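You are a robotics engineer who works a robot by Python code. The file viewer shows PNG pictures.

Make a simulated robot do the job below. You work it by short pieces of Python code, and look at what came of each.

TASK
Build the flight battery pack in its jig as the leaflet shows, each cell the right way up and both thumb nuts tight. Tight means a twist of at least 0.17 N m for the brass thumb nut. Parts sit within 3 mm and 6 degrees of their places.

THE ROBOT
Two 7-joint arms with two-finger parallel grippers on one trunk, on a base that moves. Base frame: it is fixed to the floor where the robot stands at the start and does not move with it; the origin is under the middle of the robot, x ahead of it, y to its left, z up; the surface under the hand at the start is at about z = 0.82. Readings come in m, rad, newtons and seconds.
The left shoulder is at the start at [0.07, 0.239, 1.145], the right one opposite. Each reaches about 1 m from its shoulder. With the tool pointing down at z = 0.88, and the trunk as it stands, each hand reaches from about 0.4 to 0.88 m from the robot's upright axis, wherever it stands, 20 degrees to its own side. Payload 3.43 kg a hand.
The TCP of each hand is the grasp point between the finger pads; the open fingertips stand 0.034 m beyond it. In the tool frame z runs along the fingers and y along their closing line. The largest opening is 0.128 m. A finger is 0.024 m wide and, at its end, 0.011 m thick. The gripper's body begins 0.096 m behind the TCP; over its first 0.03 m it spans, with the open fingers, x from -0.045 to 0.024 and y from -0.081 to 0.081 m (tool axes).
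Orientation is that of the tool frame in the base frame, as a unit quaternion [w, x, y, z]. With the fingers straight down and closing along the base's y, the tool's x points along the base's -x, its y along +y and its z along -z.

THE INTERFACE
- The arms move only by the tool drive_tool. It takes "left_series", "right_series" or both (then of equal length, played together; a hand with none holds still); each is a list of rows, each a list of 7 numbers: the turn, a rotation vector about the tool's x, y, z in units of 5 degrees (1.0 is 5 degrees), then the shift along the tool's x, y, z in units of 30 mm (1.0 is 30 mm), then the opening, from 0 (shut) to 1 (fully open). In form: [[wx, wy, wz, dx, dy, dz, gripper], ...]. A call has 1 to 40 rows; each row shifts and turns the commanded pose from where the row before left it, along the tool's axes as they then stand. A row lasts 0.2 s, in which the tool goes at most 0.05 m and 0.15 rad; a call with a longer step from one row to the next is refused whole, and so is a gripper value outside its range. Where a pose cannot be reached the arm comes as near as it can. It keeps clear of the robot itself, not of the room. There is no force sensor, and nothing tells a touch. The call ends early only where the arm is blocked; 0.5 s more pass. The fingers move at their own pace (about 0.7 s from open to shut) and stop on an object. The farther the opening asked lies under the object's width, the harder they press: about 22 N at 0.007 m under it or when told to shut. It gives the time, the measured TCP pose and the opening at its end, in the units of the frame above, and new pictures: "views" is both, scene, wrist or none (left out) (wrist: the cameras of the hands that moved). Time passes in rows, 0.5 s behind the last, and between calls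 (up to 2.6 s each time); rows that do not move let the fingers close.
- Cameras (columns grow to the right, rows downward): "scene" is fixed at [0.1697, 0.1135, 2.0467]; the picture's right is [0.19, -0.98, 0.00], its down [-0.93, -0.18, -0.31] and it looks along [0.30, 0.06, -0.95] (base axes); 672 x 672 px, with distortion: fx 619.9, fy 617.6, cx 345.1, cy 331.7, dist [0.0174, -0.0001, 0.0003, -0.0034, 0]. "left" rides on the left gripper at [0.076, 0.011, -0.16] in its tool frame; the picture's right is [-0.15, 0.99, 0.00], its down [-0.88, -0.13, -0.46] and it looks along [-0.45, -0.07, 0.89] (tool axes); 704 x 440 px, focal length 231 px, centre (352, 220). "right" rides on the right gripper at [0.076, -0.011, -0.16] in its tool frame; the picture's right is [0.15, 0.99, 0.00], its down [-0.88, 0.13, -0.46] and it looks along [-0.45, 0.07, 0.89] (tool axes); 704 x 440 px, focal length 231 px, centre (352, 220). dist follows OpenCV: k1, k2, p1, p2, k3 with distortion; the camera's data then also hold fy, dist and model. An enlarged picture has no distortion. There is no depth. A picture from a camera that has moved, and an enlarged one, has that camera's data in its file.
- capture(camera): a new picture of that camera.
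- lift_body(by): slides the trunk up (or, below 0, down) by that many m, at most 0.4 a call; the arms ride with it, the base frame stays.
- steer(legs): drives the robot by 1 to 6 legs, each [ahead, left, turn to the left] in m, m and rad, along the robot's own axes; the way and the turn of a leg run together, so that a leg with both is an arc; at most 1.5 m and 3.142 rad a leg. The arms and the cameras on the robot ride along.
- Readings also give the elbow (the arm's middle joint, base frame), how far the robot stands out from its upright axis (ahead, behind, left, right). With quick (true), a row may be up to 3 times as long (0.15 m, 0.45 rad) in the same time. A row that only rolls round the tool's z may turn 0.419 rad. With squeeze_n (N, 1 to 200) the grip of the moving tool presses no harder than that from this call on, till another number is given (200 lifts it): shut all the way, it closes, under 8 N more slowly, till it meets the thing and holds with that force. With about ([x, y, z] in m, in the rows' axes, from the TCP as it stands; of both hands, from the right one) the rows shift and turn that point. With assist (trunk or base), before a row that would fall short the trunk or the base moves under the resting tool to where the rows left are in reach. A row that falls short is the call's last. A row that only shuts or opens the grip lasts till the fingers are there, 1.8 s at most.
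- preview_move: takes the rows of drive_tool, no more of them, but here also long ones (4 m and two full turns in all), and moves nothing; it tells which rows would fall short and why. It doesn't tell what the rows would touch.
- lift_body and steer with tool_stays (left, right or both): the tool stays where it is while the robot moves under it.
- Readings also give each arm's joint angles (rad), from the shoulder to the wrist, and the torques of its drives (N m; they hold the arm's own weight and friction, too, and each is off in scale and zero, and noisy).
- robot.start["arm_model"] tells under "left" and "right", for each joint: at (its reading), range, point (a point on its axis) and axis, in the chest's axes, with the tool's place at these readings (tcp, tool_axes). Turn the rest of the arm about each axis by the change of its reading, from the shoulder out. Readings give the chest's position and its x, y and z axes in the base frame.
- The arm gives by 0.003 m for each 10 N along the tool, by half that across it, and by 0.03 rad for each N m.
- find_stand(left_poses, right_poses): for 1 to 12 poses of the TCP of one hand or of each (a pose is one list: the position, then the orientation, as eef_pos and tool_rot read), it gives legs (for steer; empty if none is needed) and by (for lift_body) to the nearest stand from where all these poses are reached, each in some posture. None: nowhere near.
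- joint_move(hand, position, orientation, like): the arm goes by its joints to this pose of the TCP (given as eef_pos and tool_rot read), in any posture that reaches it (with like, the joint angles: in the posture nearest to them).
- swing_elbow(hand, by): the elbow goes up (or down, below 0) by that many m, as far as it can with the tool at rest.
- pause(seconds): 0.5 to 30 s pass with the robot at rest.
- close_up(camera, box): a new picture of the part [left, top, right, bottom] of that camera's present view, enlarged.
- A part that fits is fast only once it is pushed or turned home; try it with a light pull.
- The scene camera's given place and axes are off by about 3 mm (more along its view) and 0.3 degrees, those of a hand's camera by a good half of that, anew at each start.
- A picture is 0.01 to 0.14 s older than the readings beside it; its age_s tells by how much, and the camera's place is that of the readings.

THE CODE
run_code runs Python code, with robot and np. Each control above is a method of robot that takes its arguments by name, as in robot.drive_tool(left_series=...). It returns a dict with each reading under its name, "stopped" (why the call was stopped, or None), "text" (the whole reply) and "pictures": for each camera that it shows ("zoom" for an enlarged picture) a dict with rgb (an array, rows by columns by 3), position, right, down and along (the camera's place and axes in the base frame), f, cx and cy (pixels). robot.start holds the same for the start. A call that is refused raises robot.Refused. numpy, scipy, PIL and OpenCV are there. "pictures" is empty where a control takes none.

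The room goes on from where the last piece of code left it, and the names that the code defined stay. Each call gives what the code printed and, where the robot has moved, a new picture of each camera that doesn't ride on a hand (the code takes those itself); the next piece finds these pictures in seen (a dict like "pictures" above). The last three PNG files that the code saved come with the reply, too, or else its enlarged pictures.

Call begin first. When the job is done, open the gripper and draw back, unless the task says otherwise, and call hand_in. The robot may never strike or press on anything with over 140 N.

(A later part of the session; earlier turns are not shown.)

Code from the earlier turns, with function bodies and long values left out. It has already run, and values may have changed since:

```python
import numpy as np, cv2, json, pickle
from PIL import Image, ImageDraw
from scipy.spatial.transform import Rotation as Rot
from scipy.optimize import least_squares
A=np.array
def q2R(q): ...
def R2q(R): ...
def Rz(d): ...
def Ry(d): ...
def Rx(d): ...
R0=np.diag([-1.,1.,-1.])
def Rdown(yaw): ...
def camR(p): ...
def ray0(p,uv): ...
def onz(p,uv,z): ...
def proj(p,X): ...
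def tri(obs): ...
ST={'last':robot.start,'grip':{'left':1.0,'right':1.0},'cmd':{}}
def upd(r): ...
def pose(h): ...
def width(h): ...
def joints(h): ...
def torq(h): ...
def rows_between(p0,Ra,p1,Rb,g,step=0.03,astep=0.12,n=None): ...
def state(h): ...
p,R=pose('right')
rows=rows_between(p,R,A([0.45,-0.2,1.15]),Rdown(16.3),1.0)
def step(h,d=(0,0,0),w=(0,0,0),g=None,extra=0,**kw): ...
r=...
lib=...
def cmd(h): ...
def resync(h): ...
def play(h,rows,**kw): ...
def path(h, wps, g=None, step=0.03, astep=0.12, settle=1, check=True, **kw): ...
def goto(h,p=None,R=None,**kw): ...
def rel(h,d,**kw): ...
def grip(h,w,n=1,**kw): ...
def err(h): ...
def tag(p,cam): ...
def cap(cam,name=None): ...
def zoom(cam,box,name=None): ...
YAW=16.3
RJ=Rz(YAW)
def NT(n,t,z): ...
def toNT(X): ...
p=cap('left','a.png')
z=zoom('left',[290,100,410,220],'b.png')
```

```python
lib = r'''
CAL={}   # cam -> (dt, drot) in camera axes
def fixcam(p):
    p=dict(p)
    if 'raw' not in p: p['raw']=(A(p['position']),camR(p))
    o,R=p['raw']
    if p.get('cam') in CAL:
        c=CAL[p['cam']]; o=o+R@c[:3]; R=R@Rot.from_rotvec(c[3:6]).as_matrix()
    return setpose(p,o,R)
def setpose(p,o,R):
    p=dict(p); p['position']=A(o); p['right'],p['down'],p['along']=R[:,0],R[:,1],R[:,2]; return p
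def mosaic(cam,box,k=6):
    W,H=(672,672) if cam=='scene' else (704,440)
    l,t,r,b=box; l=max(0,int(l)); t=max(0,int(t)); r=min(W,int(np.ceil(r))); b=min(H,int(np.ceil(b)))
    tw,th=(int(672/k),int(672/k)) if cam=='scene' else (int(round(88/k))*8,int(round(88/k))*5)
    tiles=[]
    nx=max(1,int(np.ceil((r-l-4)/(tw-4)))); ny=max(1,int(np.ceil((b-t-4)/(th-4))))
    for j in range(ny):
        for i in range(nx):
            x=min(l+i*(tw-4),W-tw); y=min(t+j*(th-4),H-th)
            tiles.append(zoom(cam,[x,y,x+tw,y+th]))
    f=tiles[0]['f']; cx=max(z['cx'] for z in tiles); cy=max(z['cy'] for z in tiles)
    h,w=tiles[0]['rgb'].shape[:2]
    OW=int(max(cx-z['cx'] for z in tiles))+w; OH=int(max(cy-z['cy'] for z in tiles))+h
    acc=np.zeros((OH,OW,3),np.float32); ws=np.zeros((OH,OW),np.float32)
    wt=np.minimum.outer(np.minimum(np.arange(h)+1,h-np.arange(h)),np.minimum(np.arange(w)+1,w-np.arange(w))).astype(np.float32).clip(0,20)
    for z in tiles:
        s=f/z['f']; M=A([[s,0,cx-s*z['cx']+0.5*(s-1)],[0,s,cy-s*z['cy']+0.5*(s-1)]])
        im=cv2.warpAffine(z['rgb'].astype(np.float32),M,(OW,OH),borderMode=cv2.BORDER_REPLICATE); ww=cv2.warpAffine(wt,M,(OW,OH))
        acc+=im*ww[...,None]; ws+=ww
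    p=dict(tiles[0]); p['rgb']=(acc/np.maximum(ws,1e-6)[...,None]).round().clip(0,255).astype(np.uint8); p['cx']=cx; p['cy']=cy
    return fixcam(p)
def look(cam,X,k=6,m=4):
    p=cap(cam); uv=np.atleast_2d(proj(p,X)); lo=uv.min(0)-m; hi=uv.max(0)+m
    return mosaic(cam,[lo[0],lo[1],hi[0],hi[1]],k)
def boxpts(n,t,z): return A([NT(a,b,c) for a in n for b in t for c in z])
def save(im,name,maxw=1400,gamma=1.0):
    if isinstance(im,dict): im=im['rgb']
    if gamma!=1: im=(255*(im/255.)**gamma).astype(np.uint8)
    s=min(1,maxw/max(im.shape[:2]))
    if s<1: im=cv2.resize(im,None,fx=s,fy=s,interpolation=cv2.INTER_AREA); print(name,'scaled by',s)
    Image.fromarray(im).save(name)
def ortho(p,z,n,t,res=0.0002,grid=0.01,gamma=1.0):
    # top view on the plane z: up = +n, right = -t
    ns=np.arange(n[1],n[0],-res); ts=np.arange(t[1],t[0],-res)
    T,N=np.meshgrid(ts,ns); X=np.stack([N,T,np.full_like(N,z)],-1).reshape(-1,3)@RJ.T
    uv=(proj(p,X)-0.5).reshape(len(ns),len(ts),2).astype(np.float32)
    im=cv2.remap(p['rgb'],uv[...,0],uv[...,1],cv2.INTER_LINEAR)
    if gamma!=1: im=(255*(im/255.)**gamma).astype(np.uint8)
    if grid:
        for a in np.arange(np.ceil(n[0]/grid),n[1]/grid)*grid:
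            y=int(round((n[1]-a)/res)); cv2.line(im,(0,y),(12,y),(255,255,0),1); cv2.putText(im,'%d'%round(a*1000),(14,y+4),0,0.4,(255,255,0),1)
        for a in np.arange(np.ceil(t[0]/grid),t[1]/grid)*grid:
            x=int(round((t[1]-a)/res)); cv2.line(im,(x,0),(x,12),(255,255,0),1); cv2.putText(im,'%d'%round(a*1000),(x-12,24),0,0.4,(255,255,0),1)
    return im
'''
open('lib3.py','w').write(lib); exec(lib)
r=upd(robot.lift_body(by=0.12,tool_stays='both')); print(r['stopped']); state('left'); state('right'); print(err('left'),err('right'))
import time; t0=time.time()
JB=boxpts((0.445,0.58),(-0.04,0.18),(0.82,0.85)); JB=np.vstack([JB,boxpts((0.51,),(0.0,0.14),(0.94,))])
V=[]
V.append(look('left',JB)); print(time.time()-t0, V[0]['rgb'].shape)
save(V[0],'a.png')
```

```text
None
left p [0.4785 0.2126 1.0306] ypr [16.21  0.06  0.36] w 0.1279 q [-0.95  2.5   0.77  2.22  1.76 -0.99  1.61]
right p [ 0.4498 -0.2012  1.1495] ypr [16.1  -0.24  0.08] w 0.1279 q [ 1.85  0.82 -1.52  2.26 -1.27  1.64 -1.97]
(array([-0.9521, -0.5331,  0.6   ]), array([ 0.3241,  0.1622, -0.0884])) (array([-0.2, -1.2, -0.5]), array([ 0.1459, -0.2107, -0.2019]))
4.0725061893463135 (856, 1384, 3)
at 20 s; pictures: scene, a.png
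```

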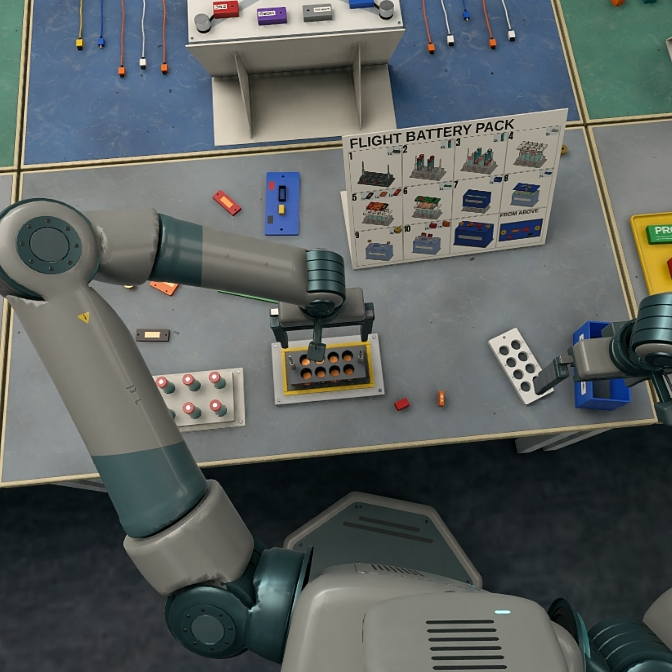

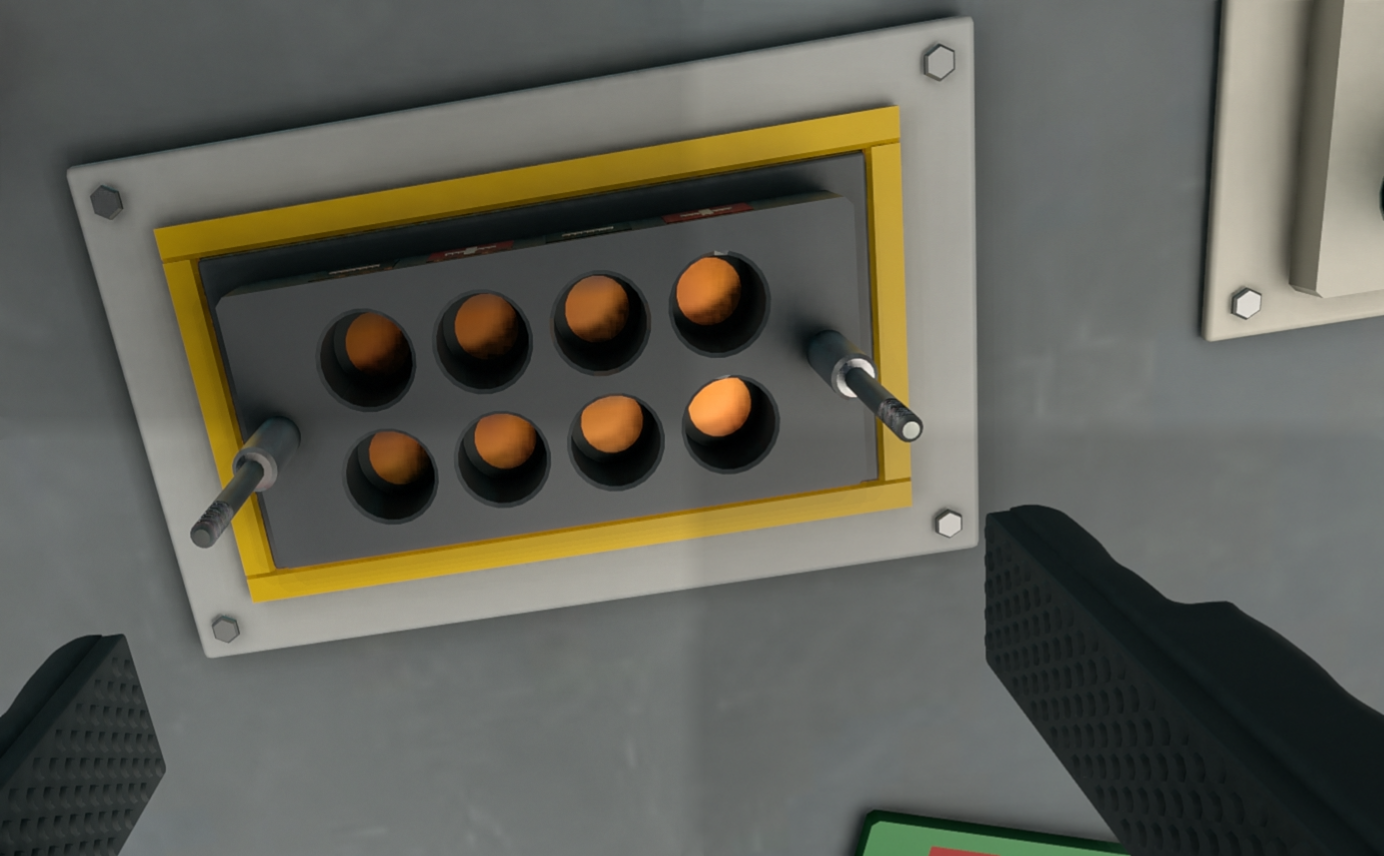

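```python
r=upd(robot.swing_elbow(hand='left',by=-0.15)); print(r['stopped'], r['left_elbow']); state('left'); print(err('left'))
for (n,t,z,yaw) in [(0.46,0.07,1.01,0),(0.50,0.16,1.02,0),(0.50,-0.02,1.02,0),(0.51,0.07,1.02,-70),(0.51,0.07,1.02,70)]:
    goto('left',NT(n,t,z),Rdown(YAW+yaw),settle=3); state('left')
    V.append(look('left',JB))
save(V[1],'a.png'); save(V[4],'b.png'); save(V[5],'c.png')
```

```text
None [0.3779, 0.5164, 1.3874]
left p [0.4787 0.2138 1.031 ] ypr [16.21  0.06  0.36] w 0.1279 q [-1.14  2.38  1.04  2.22  1.69 -1.22  1.64]
(array([-0.7521,  0.6669,  1.    ]), array([ 0.3241,  0.1622, -0.0884]))
left p [0.422  0.1976 1.0104] ypr [16.33 -0.1  -0.13] w 0.1279 q [-1.09  2.45  0.91  2.4   1.58 -1.08  1.86]
left p [0.4327 0.2938 1.0206] ypr [16.21 -0.08 -0.24] w 0.1279 q [-0.89  2.24  0.67  2.36  1.64 -1.06  1.53]
Traceback (most recent call last):
  File "code13", line 4, in <module>
    goto('left',NT(n,t,z),Rdown(YAW+yaw),settle=3); state('left')
    ~~~~^^^^^^^^^^^^^^^^^^^^^^^^^^^^^^^^^^^^^^^^^^
RuntimeError: preview: left hand would fall short: row 6 (row 6: joint 1, 2 at its end (1 is at the shoulder); short by 0.03 m and 0.0 rad; another posture of the arm reaches the last pose; with assist the robot looks for a place from which the rows are in reach)
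at 24 s; pictures: scene, 069_zoom.png, 070_zoom.png, 071_zoom.png
```

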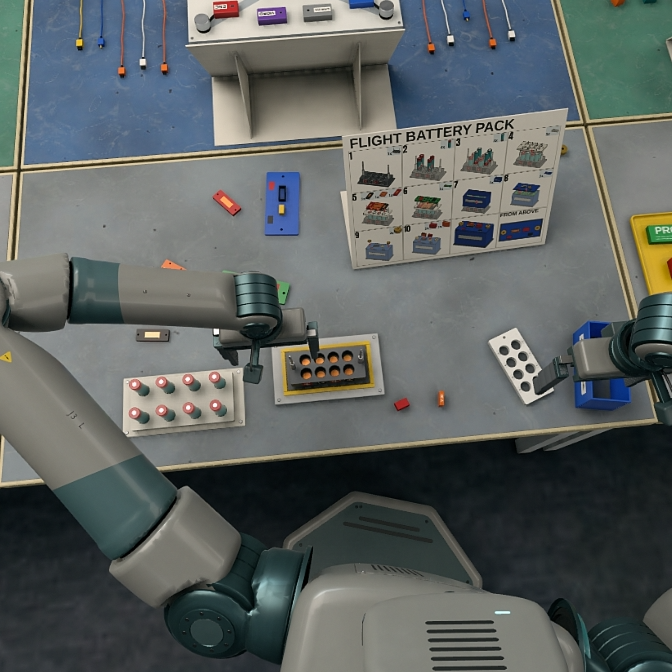

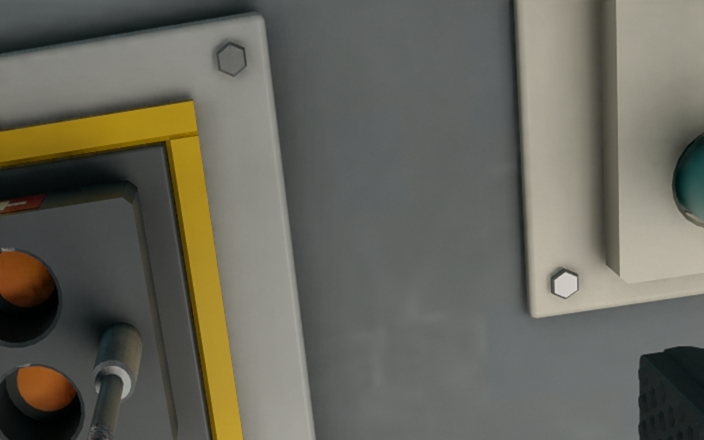

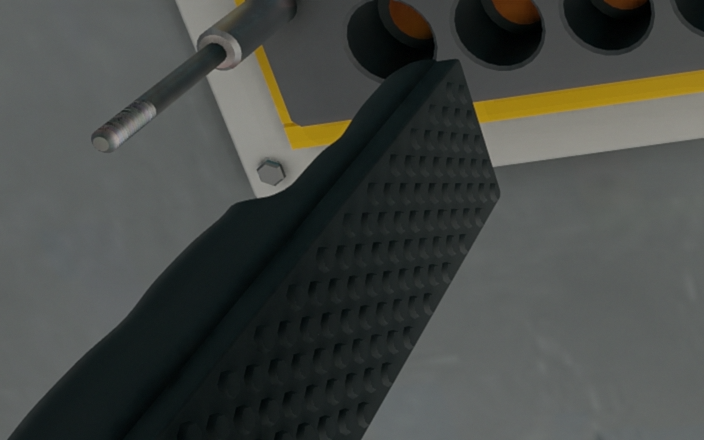

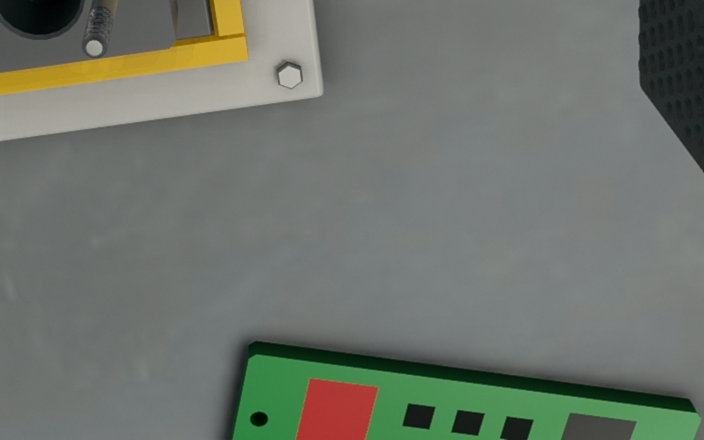

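```python
lib = r'''
AM=robot.start['arm_model']
def fk(h,q,chest=None):
    m=AM[h]; R=np.eye(3); t=np.zeros(3); pts=[]
    for i in range(7):
        a=A(m['axis'][i]); a=a/np.linalg.norm(a); pt=A(m['point'][i]); Ri=Rot.from_rotvec(a*(q[i]-m['at'][i])).as_matrix()
        pts.append(R@pt+t); t=t+R@(pt-Ri@pt); R=R@Ri
    if chest is None: chest=(A(ST['last']['chest position']),A(ST['last']['chest axes']).T)
    c,C=chest
    T=A(m['tool_axes']).T; U,_,Vt=np.linalg.svd(T); T=U@Vt
    return C@(R@A(m['tcp'])+t)+c, C@R@T, A(pts)@C.T+c
def ik(h,p,R,q0,chest=None,w=0.02):
    rg=A(AM[h]['range']); mid=rg.mean(1); half=(rg[:,1]-rg[:,0])/2
    def f(q):
        a,B,_=fk(h,q,chest); return np.r_[(a-p)*10,Rot.from_matrix(B@R.T).as_rotvec()*3,w*((q-mid)/half)**3]
    s=least_squares(f,np.clip(q0,rg[:,0]+1e-3,rg[:,1]-1e-3),bounds=(rg[:,0],rg[:,1]))
    return s.x,np.linalg.norm(s.fun[:6]),np.min(np.minimum(s.x-rg[:,0],rg[:,1]-s.x))
def iks(h,p,R,n=16,chest=None,show=True):
    rg=A(AM[h]['range']); out=[]; rs=np.random.RandomState(0)
    for i in range(n):
        q,e,m=ik(h,p,R,rs.uniform(rg[:,0],rg[:,1]),chest)
        if e<0.01 and not any(np.abs(q-o[0]).max()<0.3 for o in out): out.append((q,m,fk(h,q,chest)[2][3]))
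    out.sort(key=lambda o:-o[1])
    if show:
        for q,m,e in out: print('  ',np.round(q,2),'margin %.2f'%m,'elbow',np.round(e,2))
    return out
def blank(): Image.new('RGB',(8,8)).save('z.png')
'''
open('lib4.py','w').write(lib); exec(lib)
for h in ['left','right']: print(fk(h,joints(h))[0],pose(h)[0])
for nm,h,p,R in [('L jig','left',NT(0.51,0.07,0.95),Rdown(YAW)),('L here','left',NT(0.5,0.16,1.05),Rdown(YAW)),('L rack','left',NT(0.45,0.42,0.93),Rdown(YAW)),('L lid','left',NT(0.9,0.136,0.87),Rdown(YAW)),('R jig','right',NT(0.51,0.07,0.95),Rdown(YAW)),('R case','right',NT(0.45,-0.47,0.9),Rdown(YAW))]:
    print(nm); iks(h,p,R)
```

```text
[0.4316 0.2924 1.0236] [0.4327 0.2938 1.0206]
[ 0.4473 -0.202   1.1514] [ 0.4502 -0.2004  1.1497]
L jig
   [ 1.53  0.83 -1.76  2.22 -1.73  1.41 -1.45] margin 0.29 elbow [0.38 0.53 1.25]
   [ 1.5   0.83 -1.73  2.22  1.4  -1.43  1.69] margin 0.29 elbow [0.38 0.53 1.24]
   [-1.15  2.51  0.74  2.22 -1.62  0.92 -1.39] margin 0.01 elbow [0.41 0.47 1.39]
L here
   [-0.78  2.27  0.61  2.34 -1.4   1.03 -1.67] margin 0.17 elbow [0.3  0.55 1.45]
   [ 1.75  1.09 -1.72  2.34 -1.51  1.52 -1.61] margin 0.17 elbow [0.3 0.6 1.3]
   [ 1.74  1.09 -1.71  2.34  1.64 -1.52  1.53] margin 0.17 elbow [0.3 0.6 1.3]
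L rack
   [-0.75  1.2   0.66  2.27 -1.85  1.65 -2.42] margin 0.25 elbow [-0.    0.64  1.15]
   [ 0.1   1.89 -0.74  2.27 -1.72  0.89 -2.25] margin 0.25 elbow [0.08 0.65 1.38]
   [ 0.29  1.84 -0.86  2.27  1.41 -0.98  0.88] margin 0.25 elbow [0.07 0.66 1.36]
   [ 1.67  0.02  1.98  2.27 -1.38 -1.2  -2.02] margin 0.25 elbow [0.5  0.28 1.29]
   [1.72 0.04 2.02 2.27 1.75 1.13 1.11] margin 0.25 elbow [0.5  0.29 1.31]
   [ 2.48  0.68  2.52  2.27  0.91 -0.05  1.62] margin 0.05 elbow [0.29 0.52 1.5 ]
   [ 2.81  1.    2.57  2.27  1.44 -0.51  0.98] margin 0.00 elbow [0.17 0.61 1.46]
L lid
R jig
   [ 1.5  -0.2  -1.71  1.5   1.51 -1.44  1.43] margin 0.20 elbow [ 0.48 -0.12  1.23]
   [ 1.53 -0.2  -1.75  1.5  -1.6   1.4  -1.71] margin 0.20 elbow [ 0.48 -0.12  1.24]
R case
   [ 1.35  0.95 -1.61  1.86  1.38 -1.39  0.64] margin 0.61 elbow [ 0.34 -0.57  1.2 ]
   [ 1.42  0.94 -1.72  1.86 -1.74  1.34 -2.49] margin 0.51 elbow [ 0.35 -0.57  1.22]
   [ 1.93 -0.34  2.5   1.86 -1.75 -0.73 -1.55] margin 0.06 elbow [ 0.47 -0.12  1.38]
   [ 1.94 -0.33  2.52  1.86  1.37  0.71  1.59] margin 0.05 elbow [ 0.47 -0.12  1.39]
   [-1.15  2.48  0.52  1.86 -1.4   0.75 -2.49] margin 0.00 elbow [ 0.4  -0.49  1.38]
at 24 s; pictures: none, as the robot has not moved
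```

```python
goto('left',A([0.47,0.42,1.12]),Rdown(0))
o=iks('left',A([0.50,0.30,1.12]),Rdown(0))
q,e,m=ik('left',A([0.50,0.30,1.12]),Rdown(0),A([1.75,1.09,-1.72,2.34,-1.51,1.52,-1.61])); print(q,e,m)
def jmove(h,p,R,like=None):
    kw={} if like is None else {'like':[float(x) for x in like]}
    r=upd(robot.joint_move(hand=h,position=[float(x) for x in p],orientation=R2q(R),**kw))
    if r['stopped']: print('STOPPED',r['stopped']); resync(h)
    else: ST['cmd'][h]=(A(p,float),R)
    return r
r=jmove('left',A([0.50,0.30,1.12]),Rdown(0),q); state('left'); print(err('left'))
```

```text
[ 1.92  1.   -1.76  2.1  -1.35  1.57 -2.06] margin 0.41 elbow [0.31 0.58 1.35]
   [ 1.92  1.   -1.75  2.1   1.79 -1.57  1.08] margin 0.41 elbow [0.31 0.58 1.35]
   [-0.76  2.3   0.74  2.1  -1.19  1.2  -2.18] margin 0.27 elbow [0.29 0.54 1.47]
   [ 2.48 -0.39  2.57  2.1   0.91  0.84  2.13] margin 0.00 elbow [0.34 0.09 1.57]
   [ 2.48 -0.4   2.55  2.1  -2.22 -0.85 -1.02] margin 0.00 elbow [0.34 0.09 1.56]
[ 1.9239  1.0034 -1.7581  2.1026 -1.3516  1.5714 -2.0599] 5.77135560038402e-05 0.4106279748043882
left p [0.4998 0.2997 1.1205] ypr [-0.    0.23 -0.11] w 0.1279 q [ 1.88  1.01 -1.68  2.12 -1.36  1.61 -2.04]
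(array([-0.2, -0.3,  0.5]), array([-0.1146,  0.2292,  0.    ]))
at 34 s; pictures: scene
```

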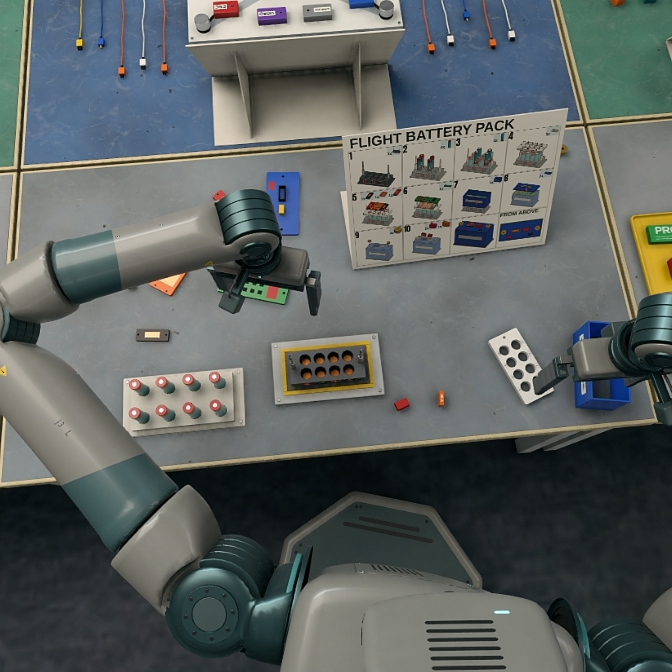

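```python
r=upd(robot.steer(legs=[[0,0,0.2855],[0,0.07,0]])); print(r['text'])
resync('left'); resync('right'); print(toNT(pose('left')[0]),toNT(pose('right')[0]))
```

```text
clock: 36.7
left_eef_pos: [0.3783, 0.4946, 1.1204]
left_tool_rot: [-0.001, -0.139, 0.99, 0.002]
left_gripper_width: 0.1279
left_joint angles: [1.876, 1.009, -1.684, 2.114, -1.358, 1.611, -2.04]
left_joint torques: [20.3, -4.22, 9.54, -2.21, 0.0, 0.0, 0.2]
left_elbow: [0.1216, 0.7143, 1.3364]
right_eef_pos: [0.4692, -0.0022, 1.1491]
right_tool_rot: [0.001, -0.277, 0.961, 0.001]
right_gripper_width: 0.1279
right_joint angles: [1.852, 0.82, -1.524, 2.257, -1.269, 1.639, -1.972]
right_joint torques: [20.99, -1.96, 7.98, -1.94, 0.0, -0.15, 0.02]
right_elbow: [0.4858, -0.337, 1.3549]
trunk travel left (down, up): [-0.745, 0.195]
robot x, y, heading: [-0.0171, 0.0658, 0.279]
stands out: [0.553, 0.299, 0.657, 0.602]
chest position: [-0.0144, 0.0689, 1.2643]
chest axes: [[0.961, 0.2765, -0.0036], [-0.2765, 0.961, 0.0006], [0.0036, 0.0005, 1.0]]
[0.5019 0.3685 1.1204] [ 0.4497 -0.1338  1.1491]
at 37 s; pictures: scene
```

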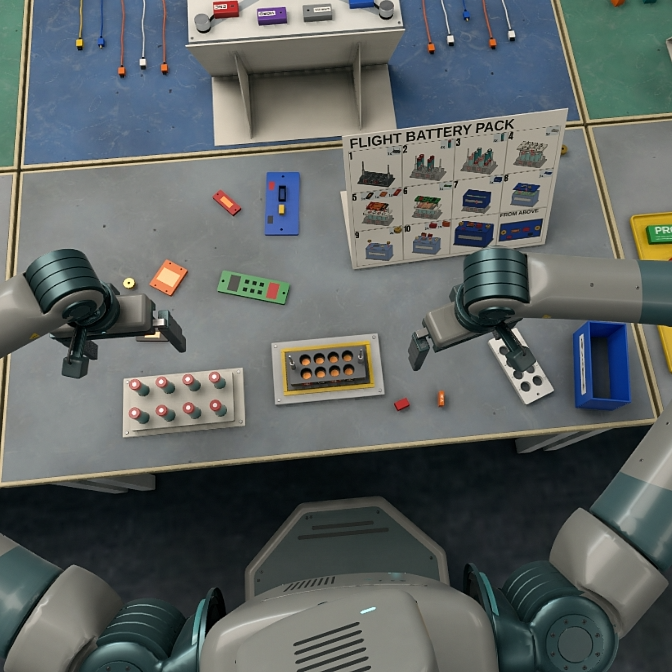

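```python
goto('right',NT(0.45,-0.30,1.15),Rdown(YAW))
RB=boxpts((0.40,0.54),(0.24,0.49),(0.82,0.90))
SJ=look('scene',JB); SR=look('scene',RB)
VL=[]; VLR=[]
def RT(yaw=0,pitch=0,roll=0): return RJ@Ry(pitch)@Rx(roll)@Rz(yaw)@R0
for (n,t,z,yaw,pi,ro) in [(0.47,0.36,1.0,0,0,0),(0.52,0.28,1.0,0,0,0),(0.51,0.07,1.01,0,0,0),(0.45,0.07,1.01,0,0,0),(0.50,-0.02,1.02,0,0,0),(0.51,0.07,1.02,-70,0,0),(0.51,0.07,1.02,0,-25,0),(0.51,0.10,1.02,70,0,0),(0.51,0.07,1.02,0,0,-25),(0.49,0.15,1.05,0,10,0)]:
    try:
        goto('left',NT(n,t,z),RT(yaw,pi,ro),settle=3); state('left'); print(err('left'))
    except RuntimeError as e:
        print(e); continue
    if t<0.25: VL.append(look('left',JB))
    if t>0.12: VLR.append(look('left',RB))
save(VL[4],'a.png'); save(VL[3],'b.png'); save(VLR[0],'c.png')
```

```text
left p [0.3495 0.4776 0.9991] ypr [15.98  0.08  0.24] w 0.1279 q [ 1.69  1.03 -1.8   2.24 -1.6   1.44 -1.93]
(array([-0.5685,  0.1567, -0.9   ]), array([ 0.2107,  0.146 , -0.3154]))
left p [0.4198 0.416  0.9996] ypr [16.55 -0.08 -0.24] w 0.1279 q [ 1.66  0.8  -1.77  2.09 -1.59  1.42 -1.84]
(array([-0.7121,  1.3078, -0.4   ]), array([-0.2105, -0.1459,  0.2518]))
left p [0.4696 0.2088 1.0088] ypr [16.55 -0.08 -0.24] w 0.1279 q [ 1.65  0.3  -1.71  1.93 -1.55  1.43 -1.51]
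(array([-0.254 , -1.5264, -1.2   ]), array([-0.2105, -0.1459,  0.2518]))
left p [0.4138 0.193  1.0087] ypr [16.55 -0.18 -0.37] w 0.1279 q [ 1.65  0.3  -1.71  2.1  -1.57  1.43 -1.34]
(array([ 1.5343, -0.4864, -1.3   ]), array([-0.3077, -0.2755,  0.2518]))
left p [0.4857 0.1201 1.019 ] ypr [16.55 -0.18 -0.37] w 0.1279 q [ 1.65  0.1  -1.68  1.78 -1.52  1.45 -1.46]
(array([ 0.184 , -1.0372, -1.    ]), array([-0.3077, -0.2755,  0.2518]))
left p [0.4718 0.2096 1.0219] ypr [-53.64  -0.31  -0.36] w 0.1279 q [ 1.64  0.31 -1.67  1.93 -1.54  1.47 -2.75]
(array([ 1.946 , -0.7264,  1.9   ]), array([-0.4609,  0.1048,  0.0572]))
left p [0.4708 0.2091 1.0201] ypr [ 16.58 -25.04  -0.39] w 0.1279 q [ 1.61  0.28 -1.7   2.21 -2.02  1.6  -1.19]
(array([ 0.946 , -1.2264,  0.1   ]), array([-0.323 , -0.1415,  0.1151]))
left p [0.4606 0.2383 1.0196] ypr [86.51 -0.08  0.08] w 0.1279 q [ 1.48  0.38 -1.48  1.98 -1.62  1.66 -0.32]
(array([-0.834 , -0.8206, -0.4   ]), array([0.0836, 0.0784, 0.2139]))
left p [0.4693 0.2093 1.0204] ypr [ 16.41  -0.13 -25.  ] w 0.1279 q [ 1.36  0.54 -1.38  2.06 -1.67  1.29 -1.65]
(array([-0.554 , -1.0264,  0.4   ]), array([ 0.0362, -0.1287,  0.1061]))
left p [0.4261 0.2806 1.0515] ypr [16.48 10.24 -0.26] w 0.1279 q [ 1.54  0.5  -1.47  1.98 -1.39  1.67 -1.64]
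(array([-2.1046, -0.8975,  1.5   ]), array([-0.3093,  0.1559,  0.2263]))
c.png scaled by 0.6779661016949152
at 62 s; pictures: scene, a.png, b.png, c.png
```

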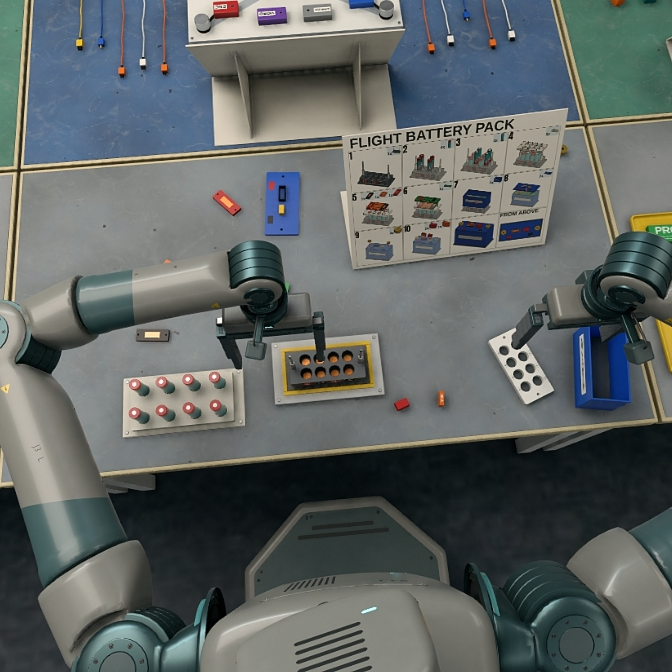

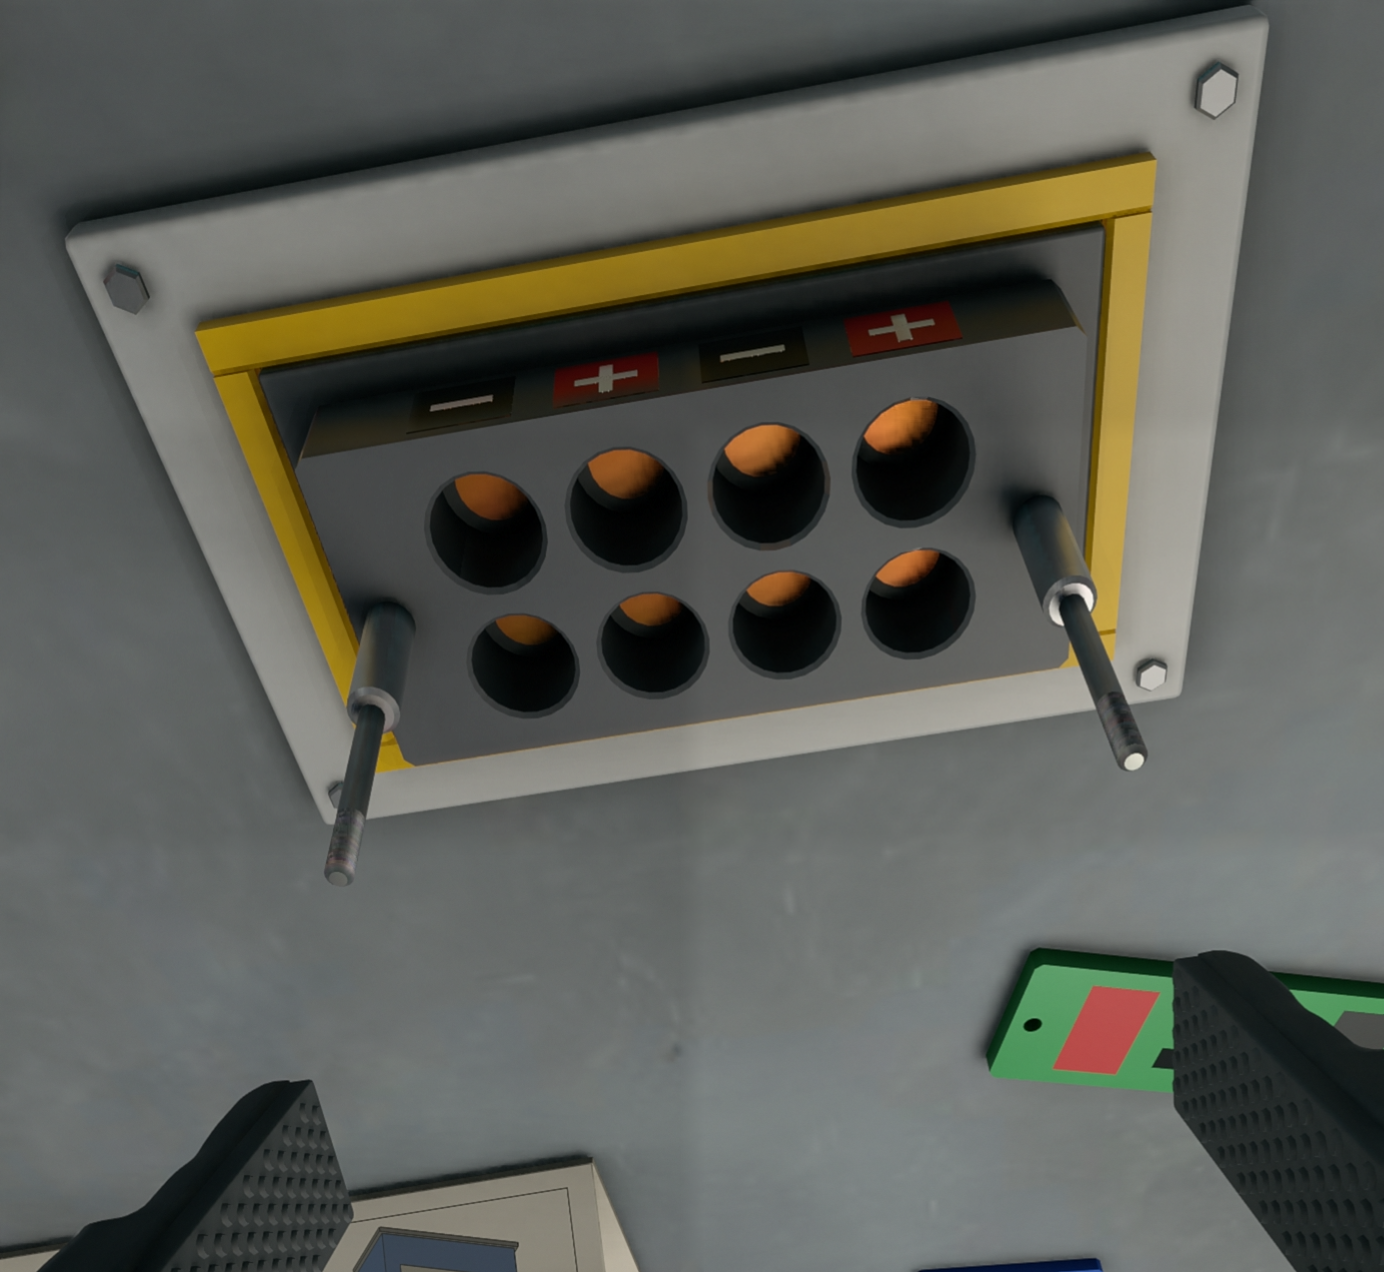

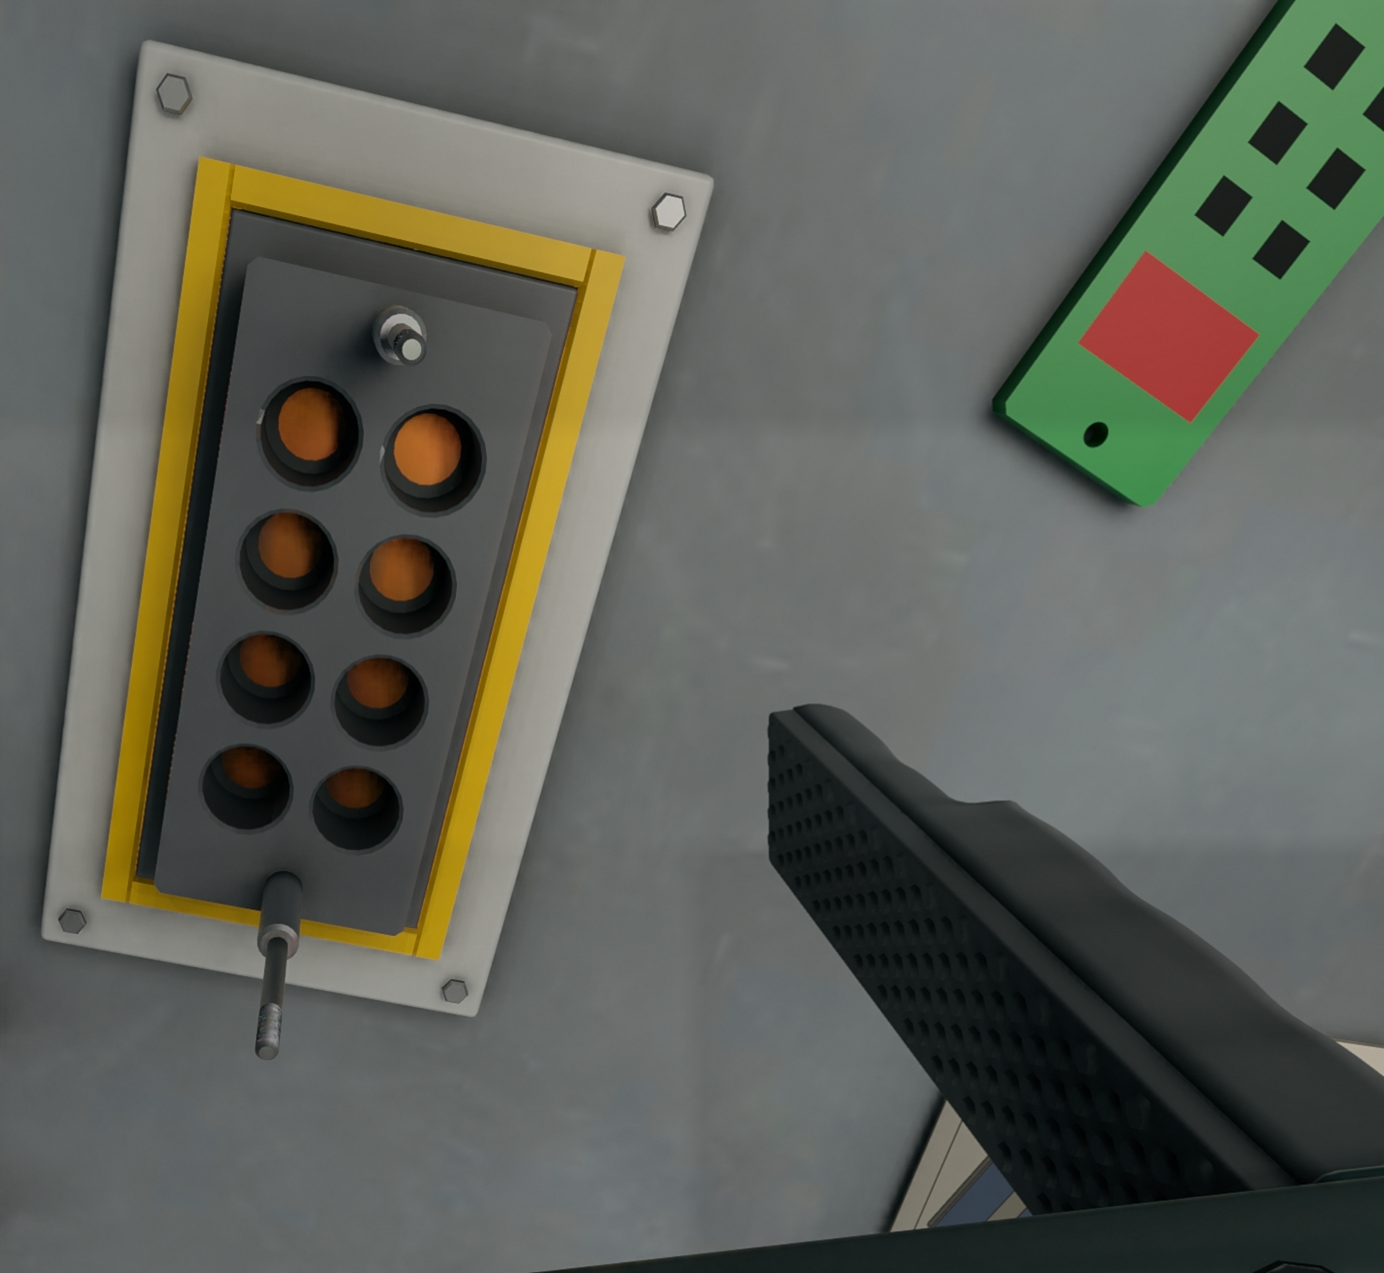

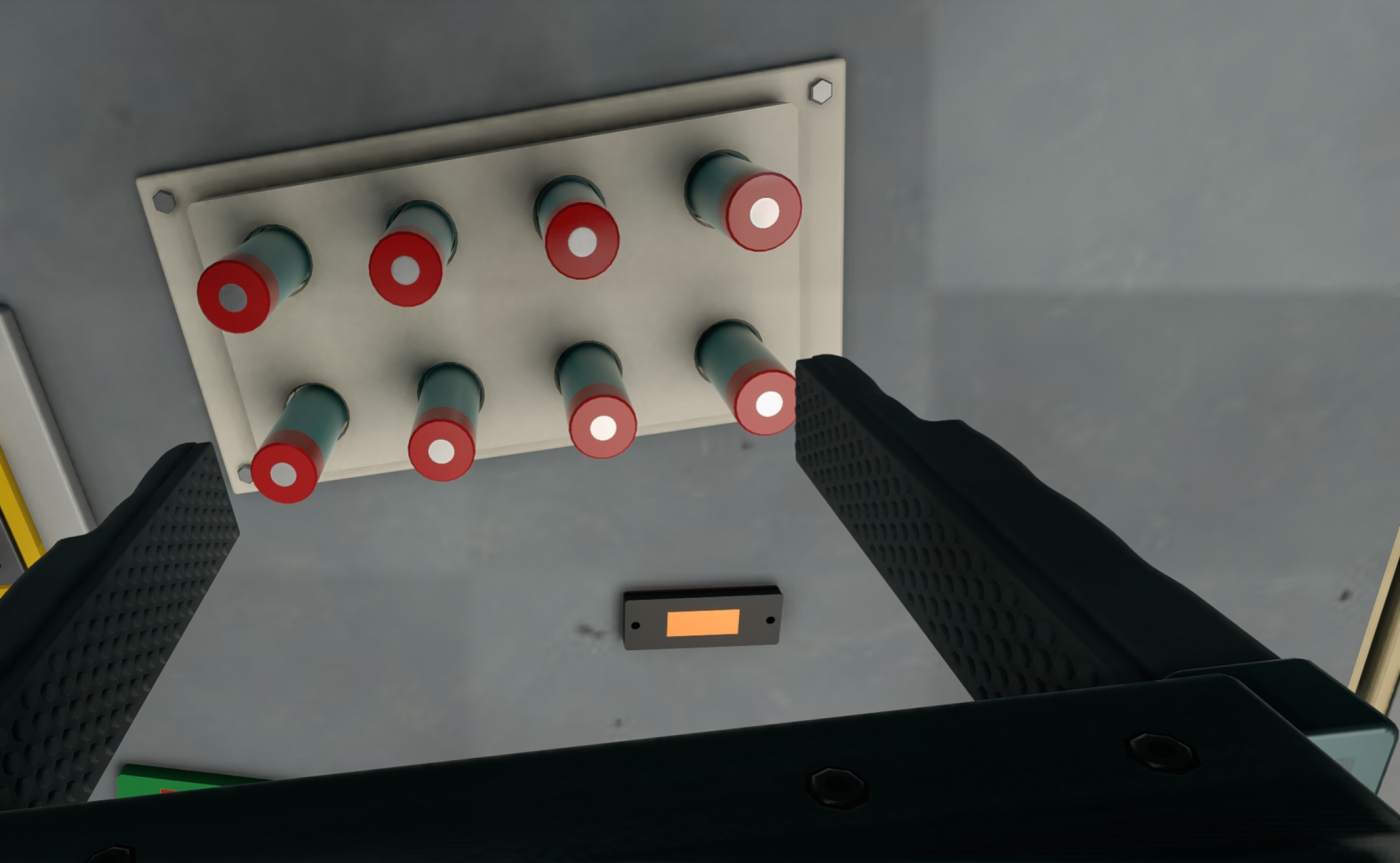

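```python
goto('left',NT(0.50,0.42,1.06),RT())
VR=[]
for (n,t,z,yaw,pi,ro) in [(0.50,-0.02,1.02,0,0,0),(0.51,0.07,1.01,0,0,0),(0.45,0.07,1.01,0,0,0),(0.50,0.13,1.02,0,0,0),(0.51,0.07,1.02,70,0,0),(0.51,0.07,1.02,0,-25,0),(0.51,0.04,1.02,-50,0,0),(0.51,0.07,1.02,0,0,25)]:
    try:
        goto('right',NT(n,t,z),RT(yaw,pi,ro),settle=3); state('right'); print(err('right'))
    except RuntimeError as e:
        print(e); continue
    VR.append(look('right',JB))
goto('right',NT(0.48,-0.25,1.06),RT())
X,e=tri([(VL[4],(1133,761)),(VL[3],(411,349))]); print('postL',toNT(X),e)
for nm,a,b in [('postR',(339,878),(267,1052)),('bolt nearL',(1216,91),(174,94)),('bolt nearR',(125,290),(72,921)),('bolt farL',(1153,676),(669,212)),('h00',(914,462),(310,433)),('h10',(918,603),(433,460)),('h03',(486,533),(246,787)),('h13',(524,666),(357,810)),('ynearL',(1156,160),(199,157)),('ynearR',(196,331),(102,898)),('shL',(1070,601),(402,339)),('shR',(373,711),(279,942))]:
    X,e=tri([(VL[4],a),(VL[3],b)]); print(nm,toNT(X),e)
save(VR[1],'a.png')
```

```text
right p [0.4849 0.125  1.0211] ypr [16.21  0.11  0.02] w 0.1279 q [ 1.61  0.52 -1.66  2.07 -1.57  1.49 -1.59]
(array([-0.616 ,  3.8628,  1.1   ]), array([-0.0162,  0.1134, -0.0884]))
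right p [0.4666 0.2134 1.0122] ypr [16.21  0.13 -0.1 ] w 0.1279 q [ 1.6   0.3  -1.64  1.92 -1.57  1.5  -1.52]
(array([-3.254 ,  3.0736,  2.2   ]), array([-0.1297,  0.0972, -0.0884]))
right p [0.4089 0.1956 1.0109] ypr [16.21 -0.11 -0.02] w 0.1279 q [ 1.6   0.29 -1.65  2.1  -1.59  1.49 -1.34]
(array([-3.3657,  2.1136,  0.9   ]), array([ 0.0162, -0.1134, -0.0884]))
right p [0.4405 0.2653 1.0204] ypr [16.21  0.02 -0.11] w 0.1279 q [ 1.61  0.16 -1.63  1.84 -1.55  1.51 -1.46]
(array([-2.916,  0.192,  0.4  ]), array([-0.1134, -0.0162, -0.0884]))
right p [0.4678 0.2134 1.0205] ypr [86.44  0.08 -0.08] w 0.1279 q [ 1.62  0.3  -1.63  1.93 -1.55  1.51 -2.74]
(array([-2.054 ,  3.0736,  0.5   ]), array([-0.0836, -0.0783,  0.1354]))
right p [0.4681 0.2136 1.0204] ypr [ 16.23 -25.12   0.16] w 0.1279 q [ 1.57  0.27 -1.64  2.2  -2.03  1.67 -1.22]
(array([-1.754 ,  3.2736,  0.4   ]), array([ 0.1691, -0.0711, -0.0082]))
right p [0.4767 0.1831 1.0221] ypr [-33.61  -0.08   0.14] w 0.1279 q [ 1.46  0.37 -1.44  1.98 -1.64  1.69 -0.68]
(array([-1.574 ,  1.5678,  2.1   ]), array([ 0.0765, -0.1429,  0.0929]))
right p [0.4669 0.2129 1.021 ] ypr [16.22 -0.19 25.07] w 0.1279 q [ 1.34  0.52 -1.34  2.06 -1.67  1.33 -1.64]
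(array([-2.954 ,  2.5736,  1.    ]), array([ 0.1187, -0.1632, -0.0819]))
postL [0.5079 0.1373 0.9427] [0.0003 0.0003]
postR [0.5084 0.0044 0.9421] [0.0005 0.0005]
bolt nearL [0.4515 0.1725 0.8299] [0.0006 0.0006]
bolt nearR [ 0.4519 -0.031   0.8289] [0.0004 0.0004]
bolt farL [0.564  0.1728 0.8307] [0.0007 0.0007]
h00 [0.4939 0.1135 0.8572] [0.0005 0.0005]
h10 [0.5221 0.1135 0.8572] [0.0004 0.0004]
h03 [0.4941 0.0287 0.8568] [0.0003 0.0003]
h13 [0.5226 0.0287 0.8568] [0.0006 0.0006]
ynearL [0.4591 0.1618 0.8336] [0.0006 0.0006]
ynearR [ 0.4597 -0.0203  0.8318] [0.0007 0.0007]
shL [0.5082 0.1373 0.891 ] [0.0008 0.0008]
shR [0.5086 0.0044 0.8905] [0.0004 0.0004]
at 87 s; pictures: scene, a.png
```

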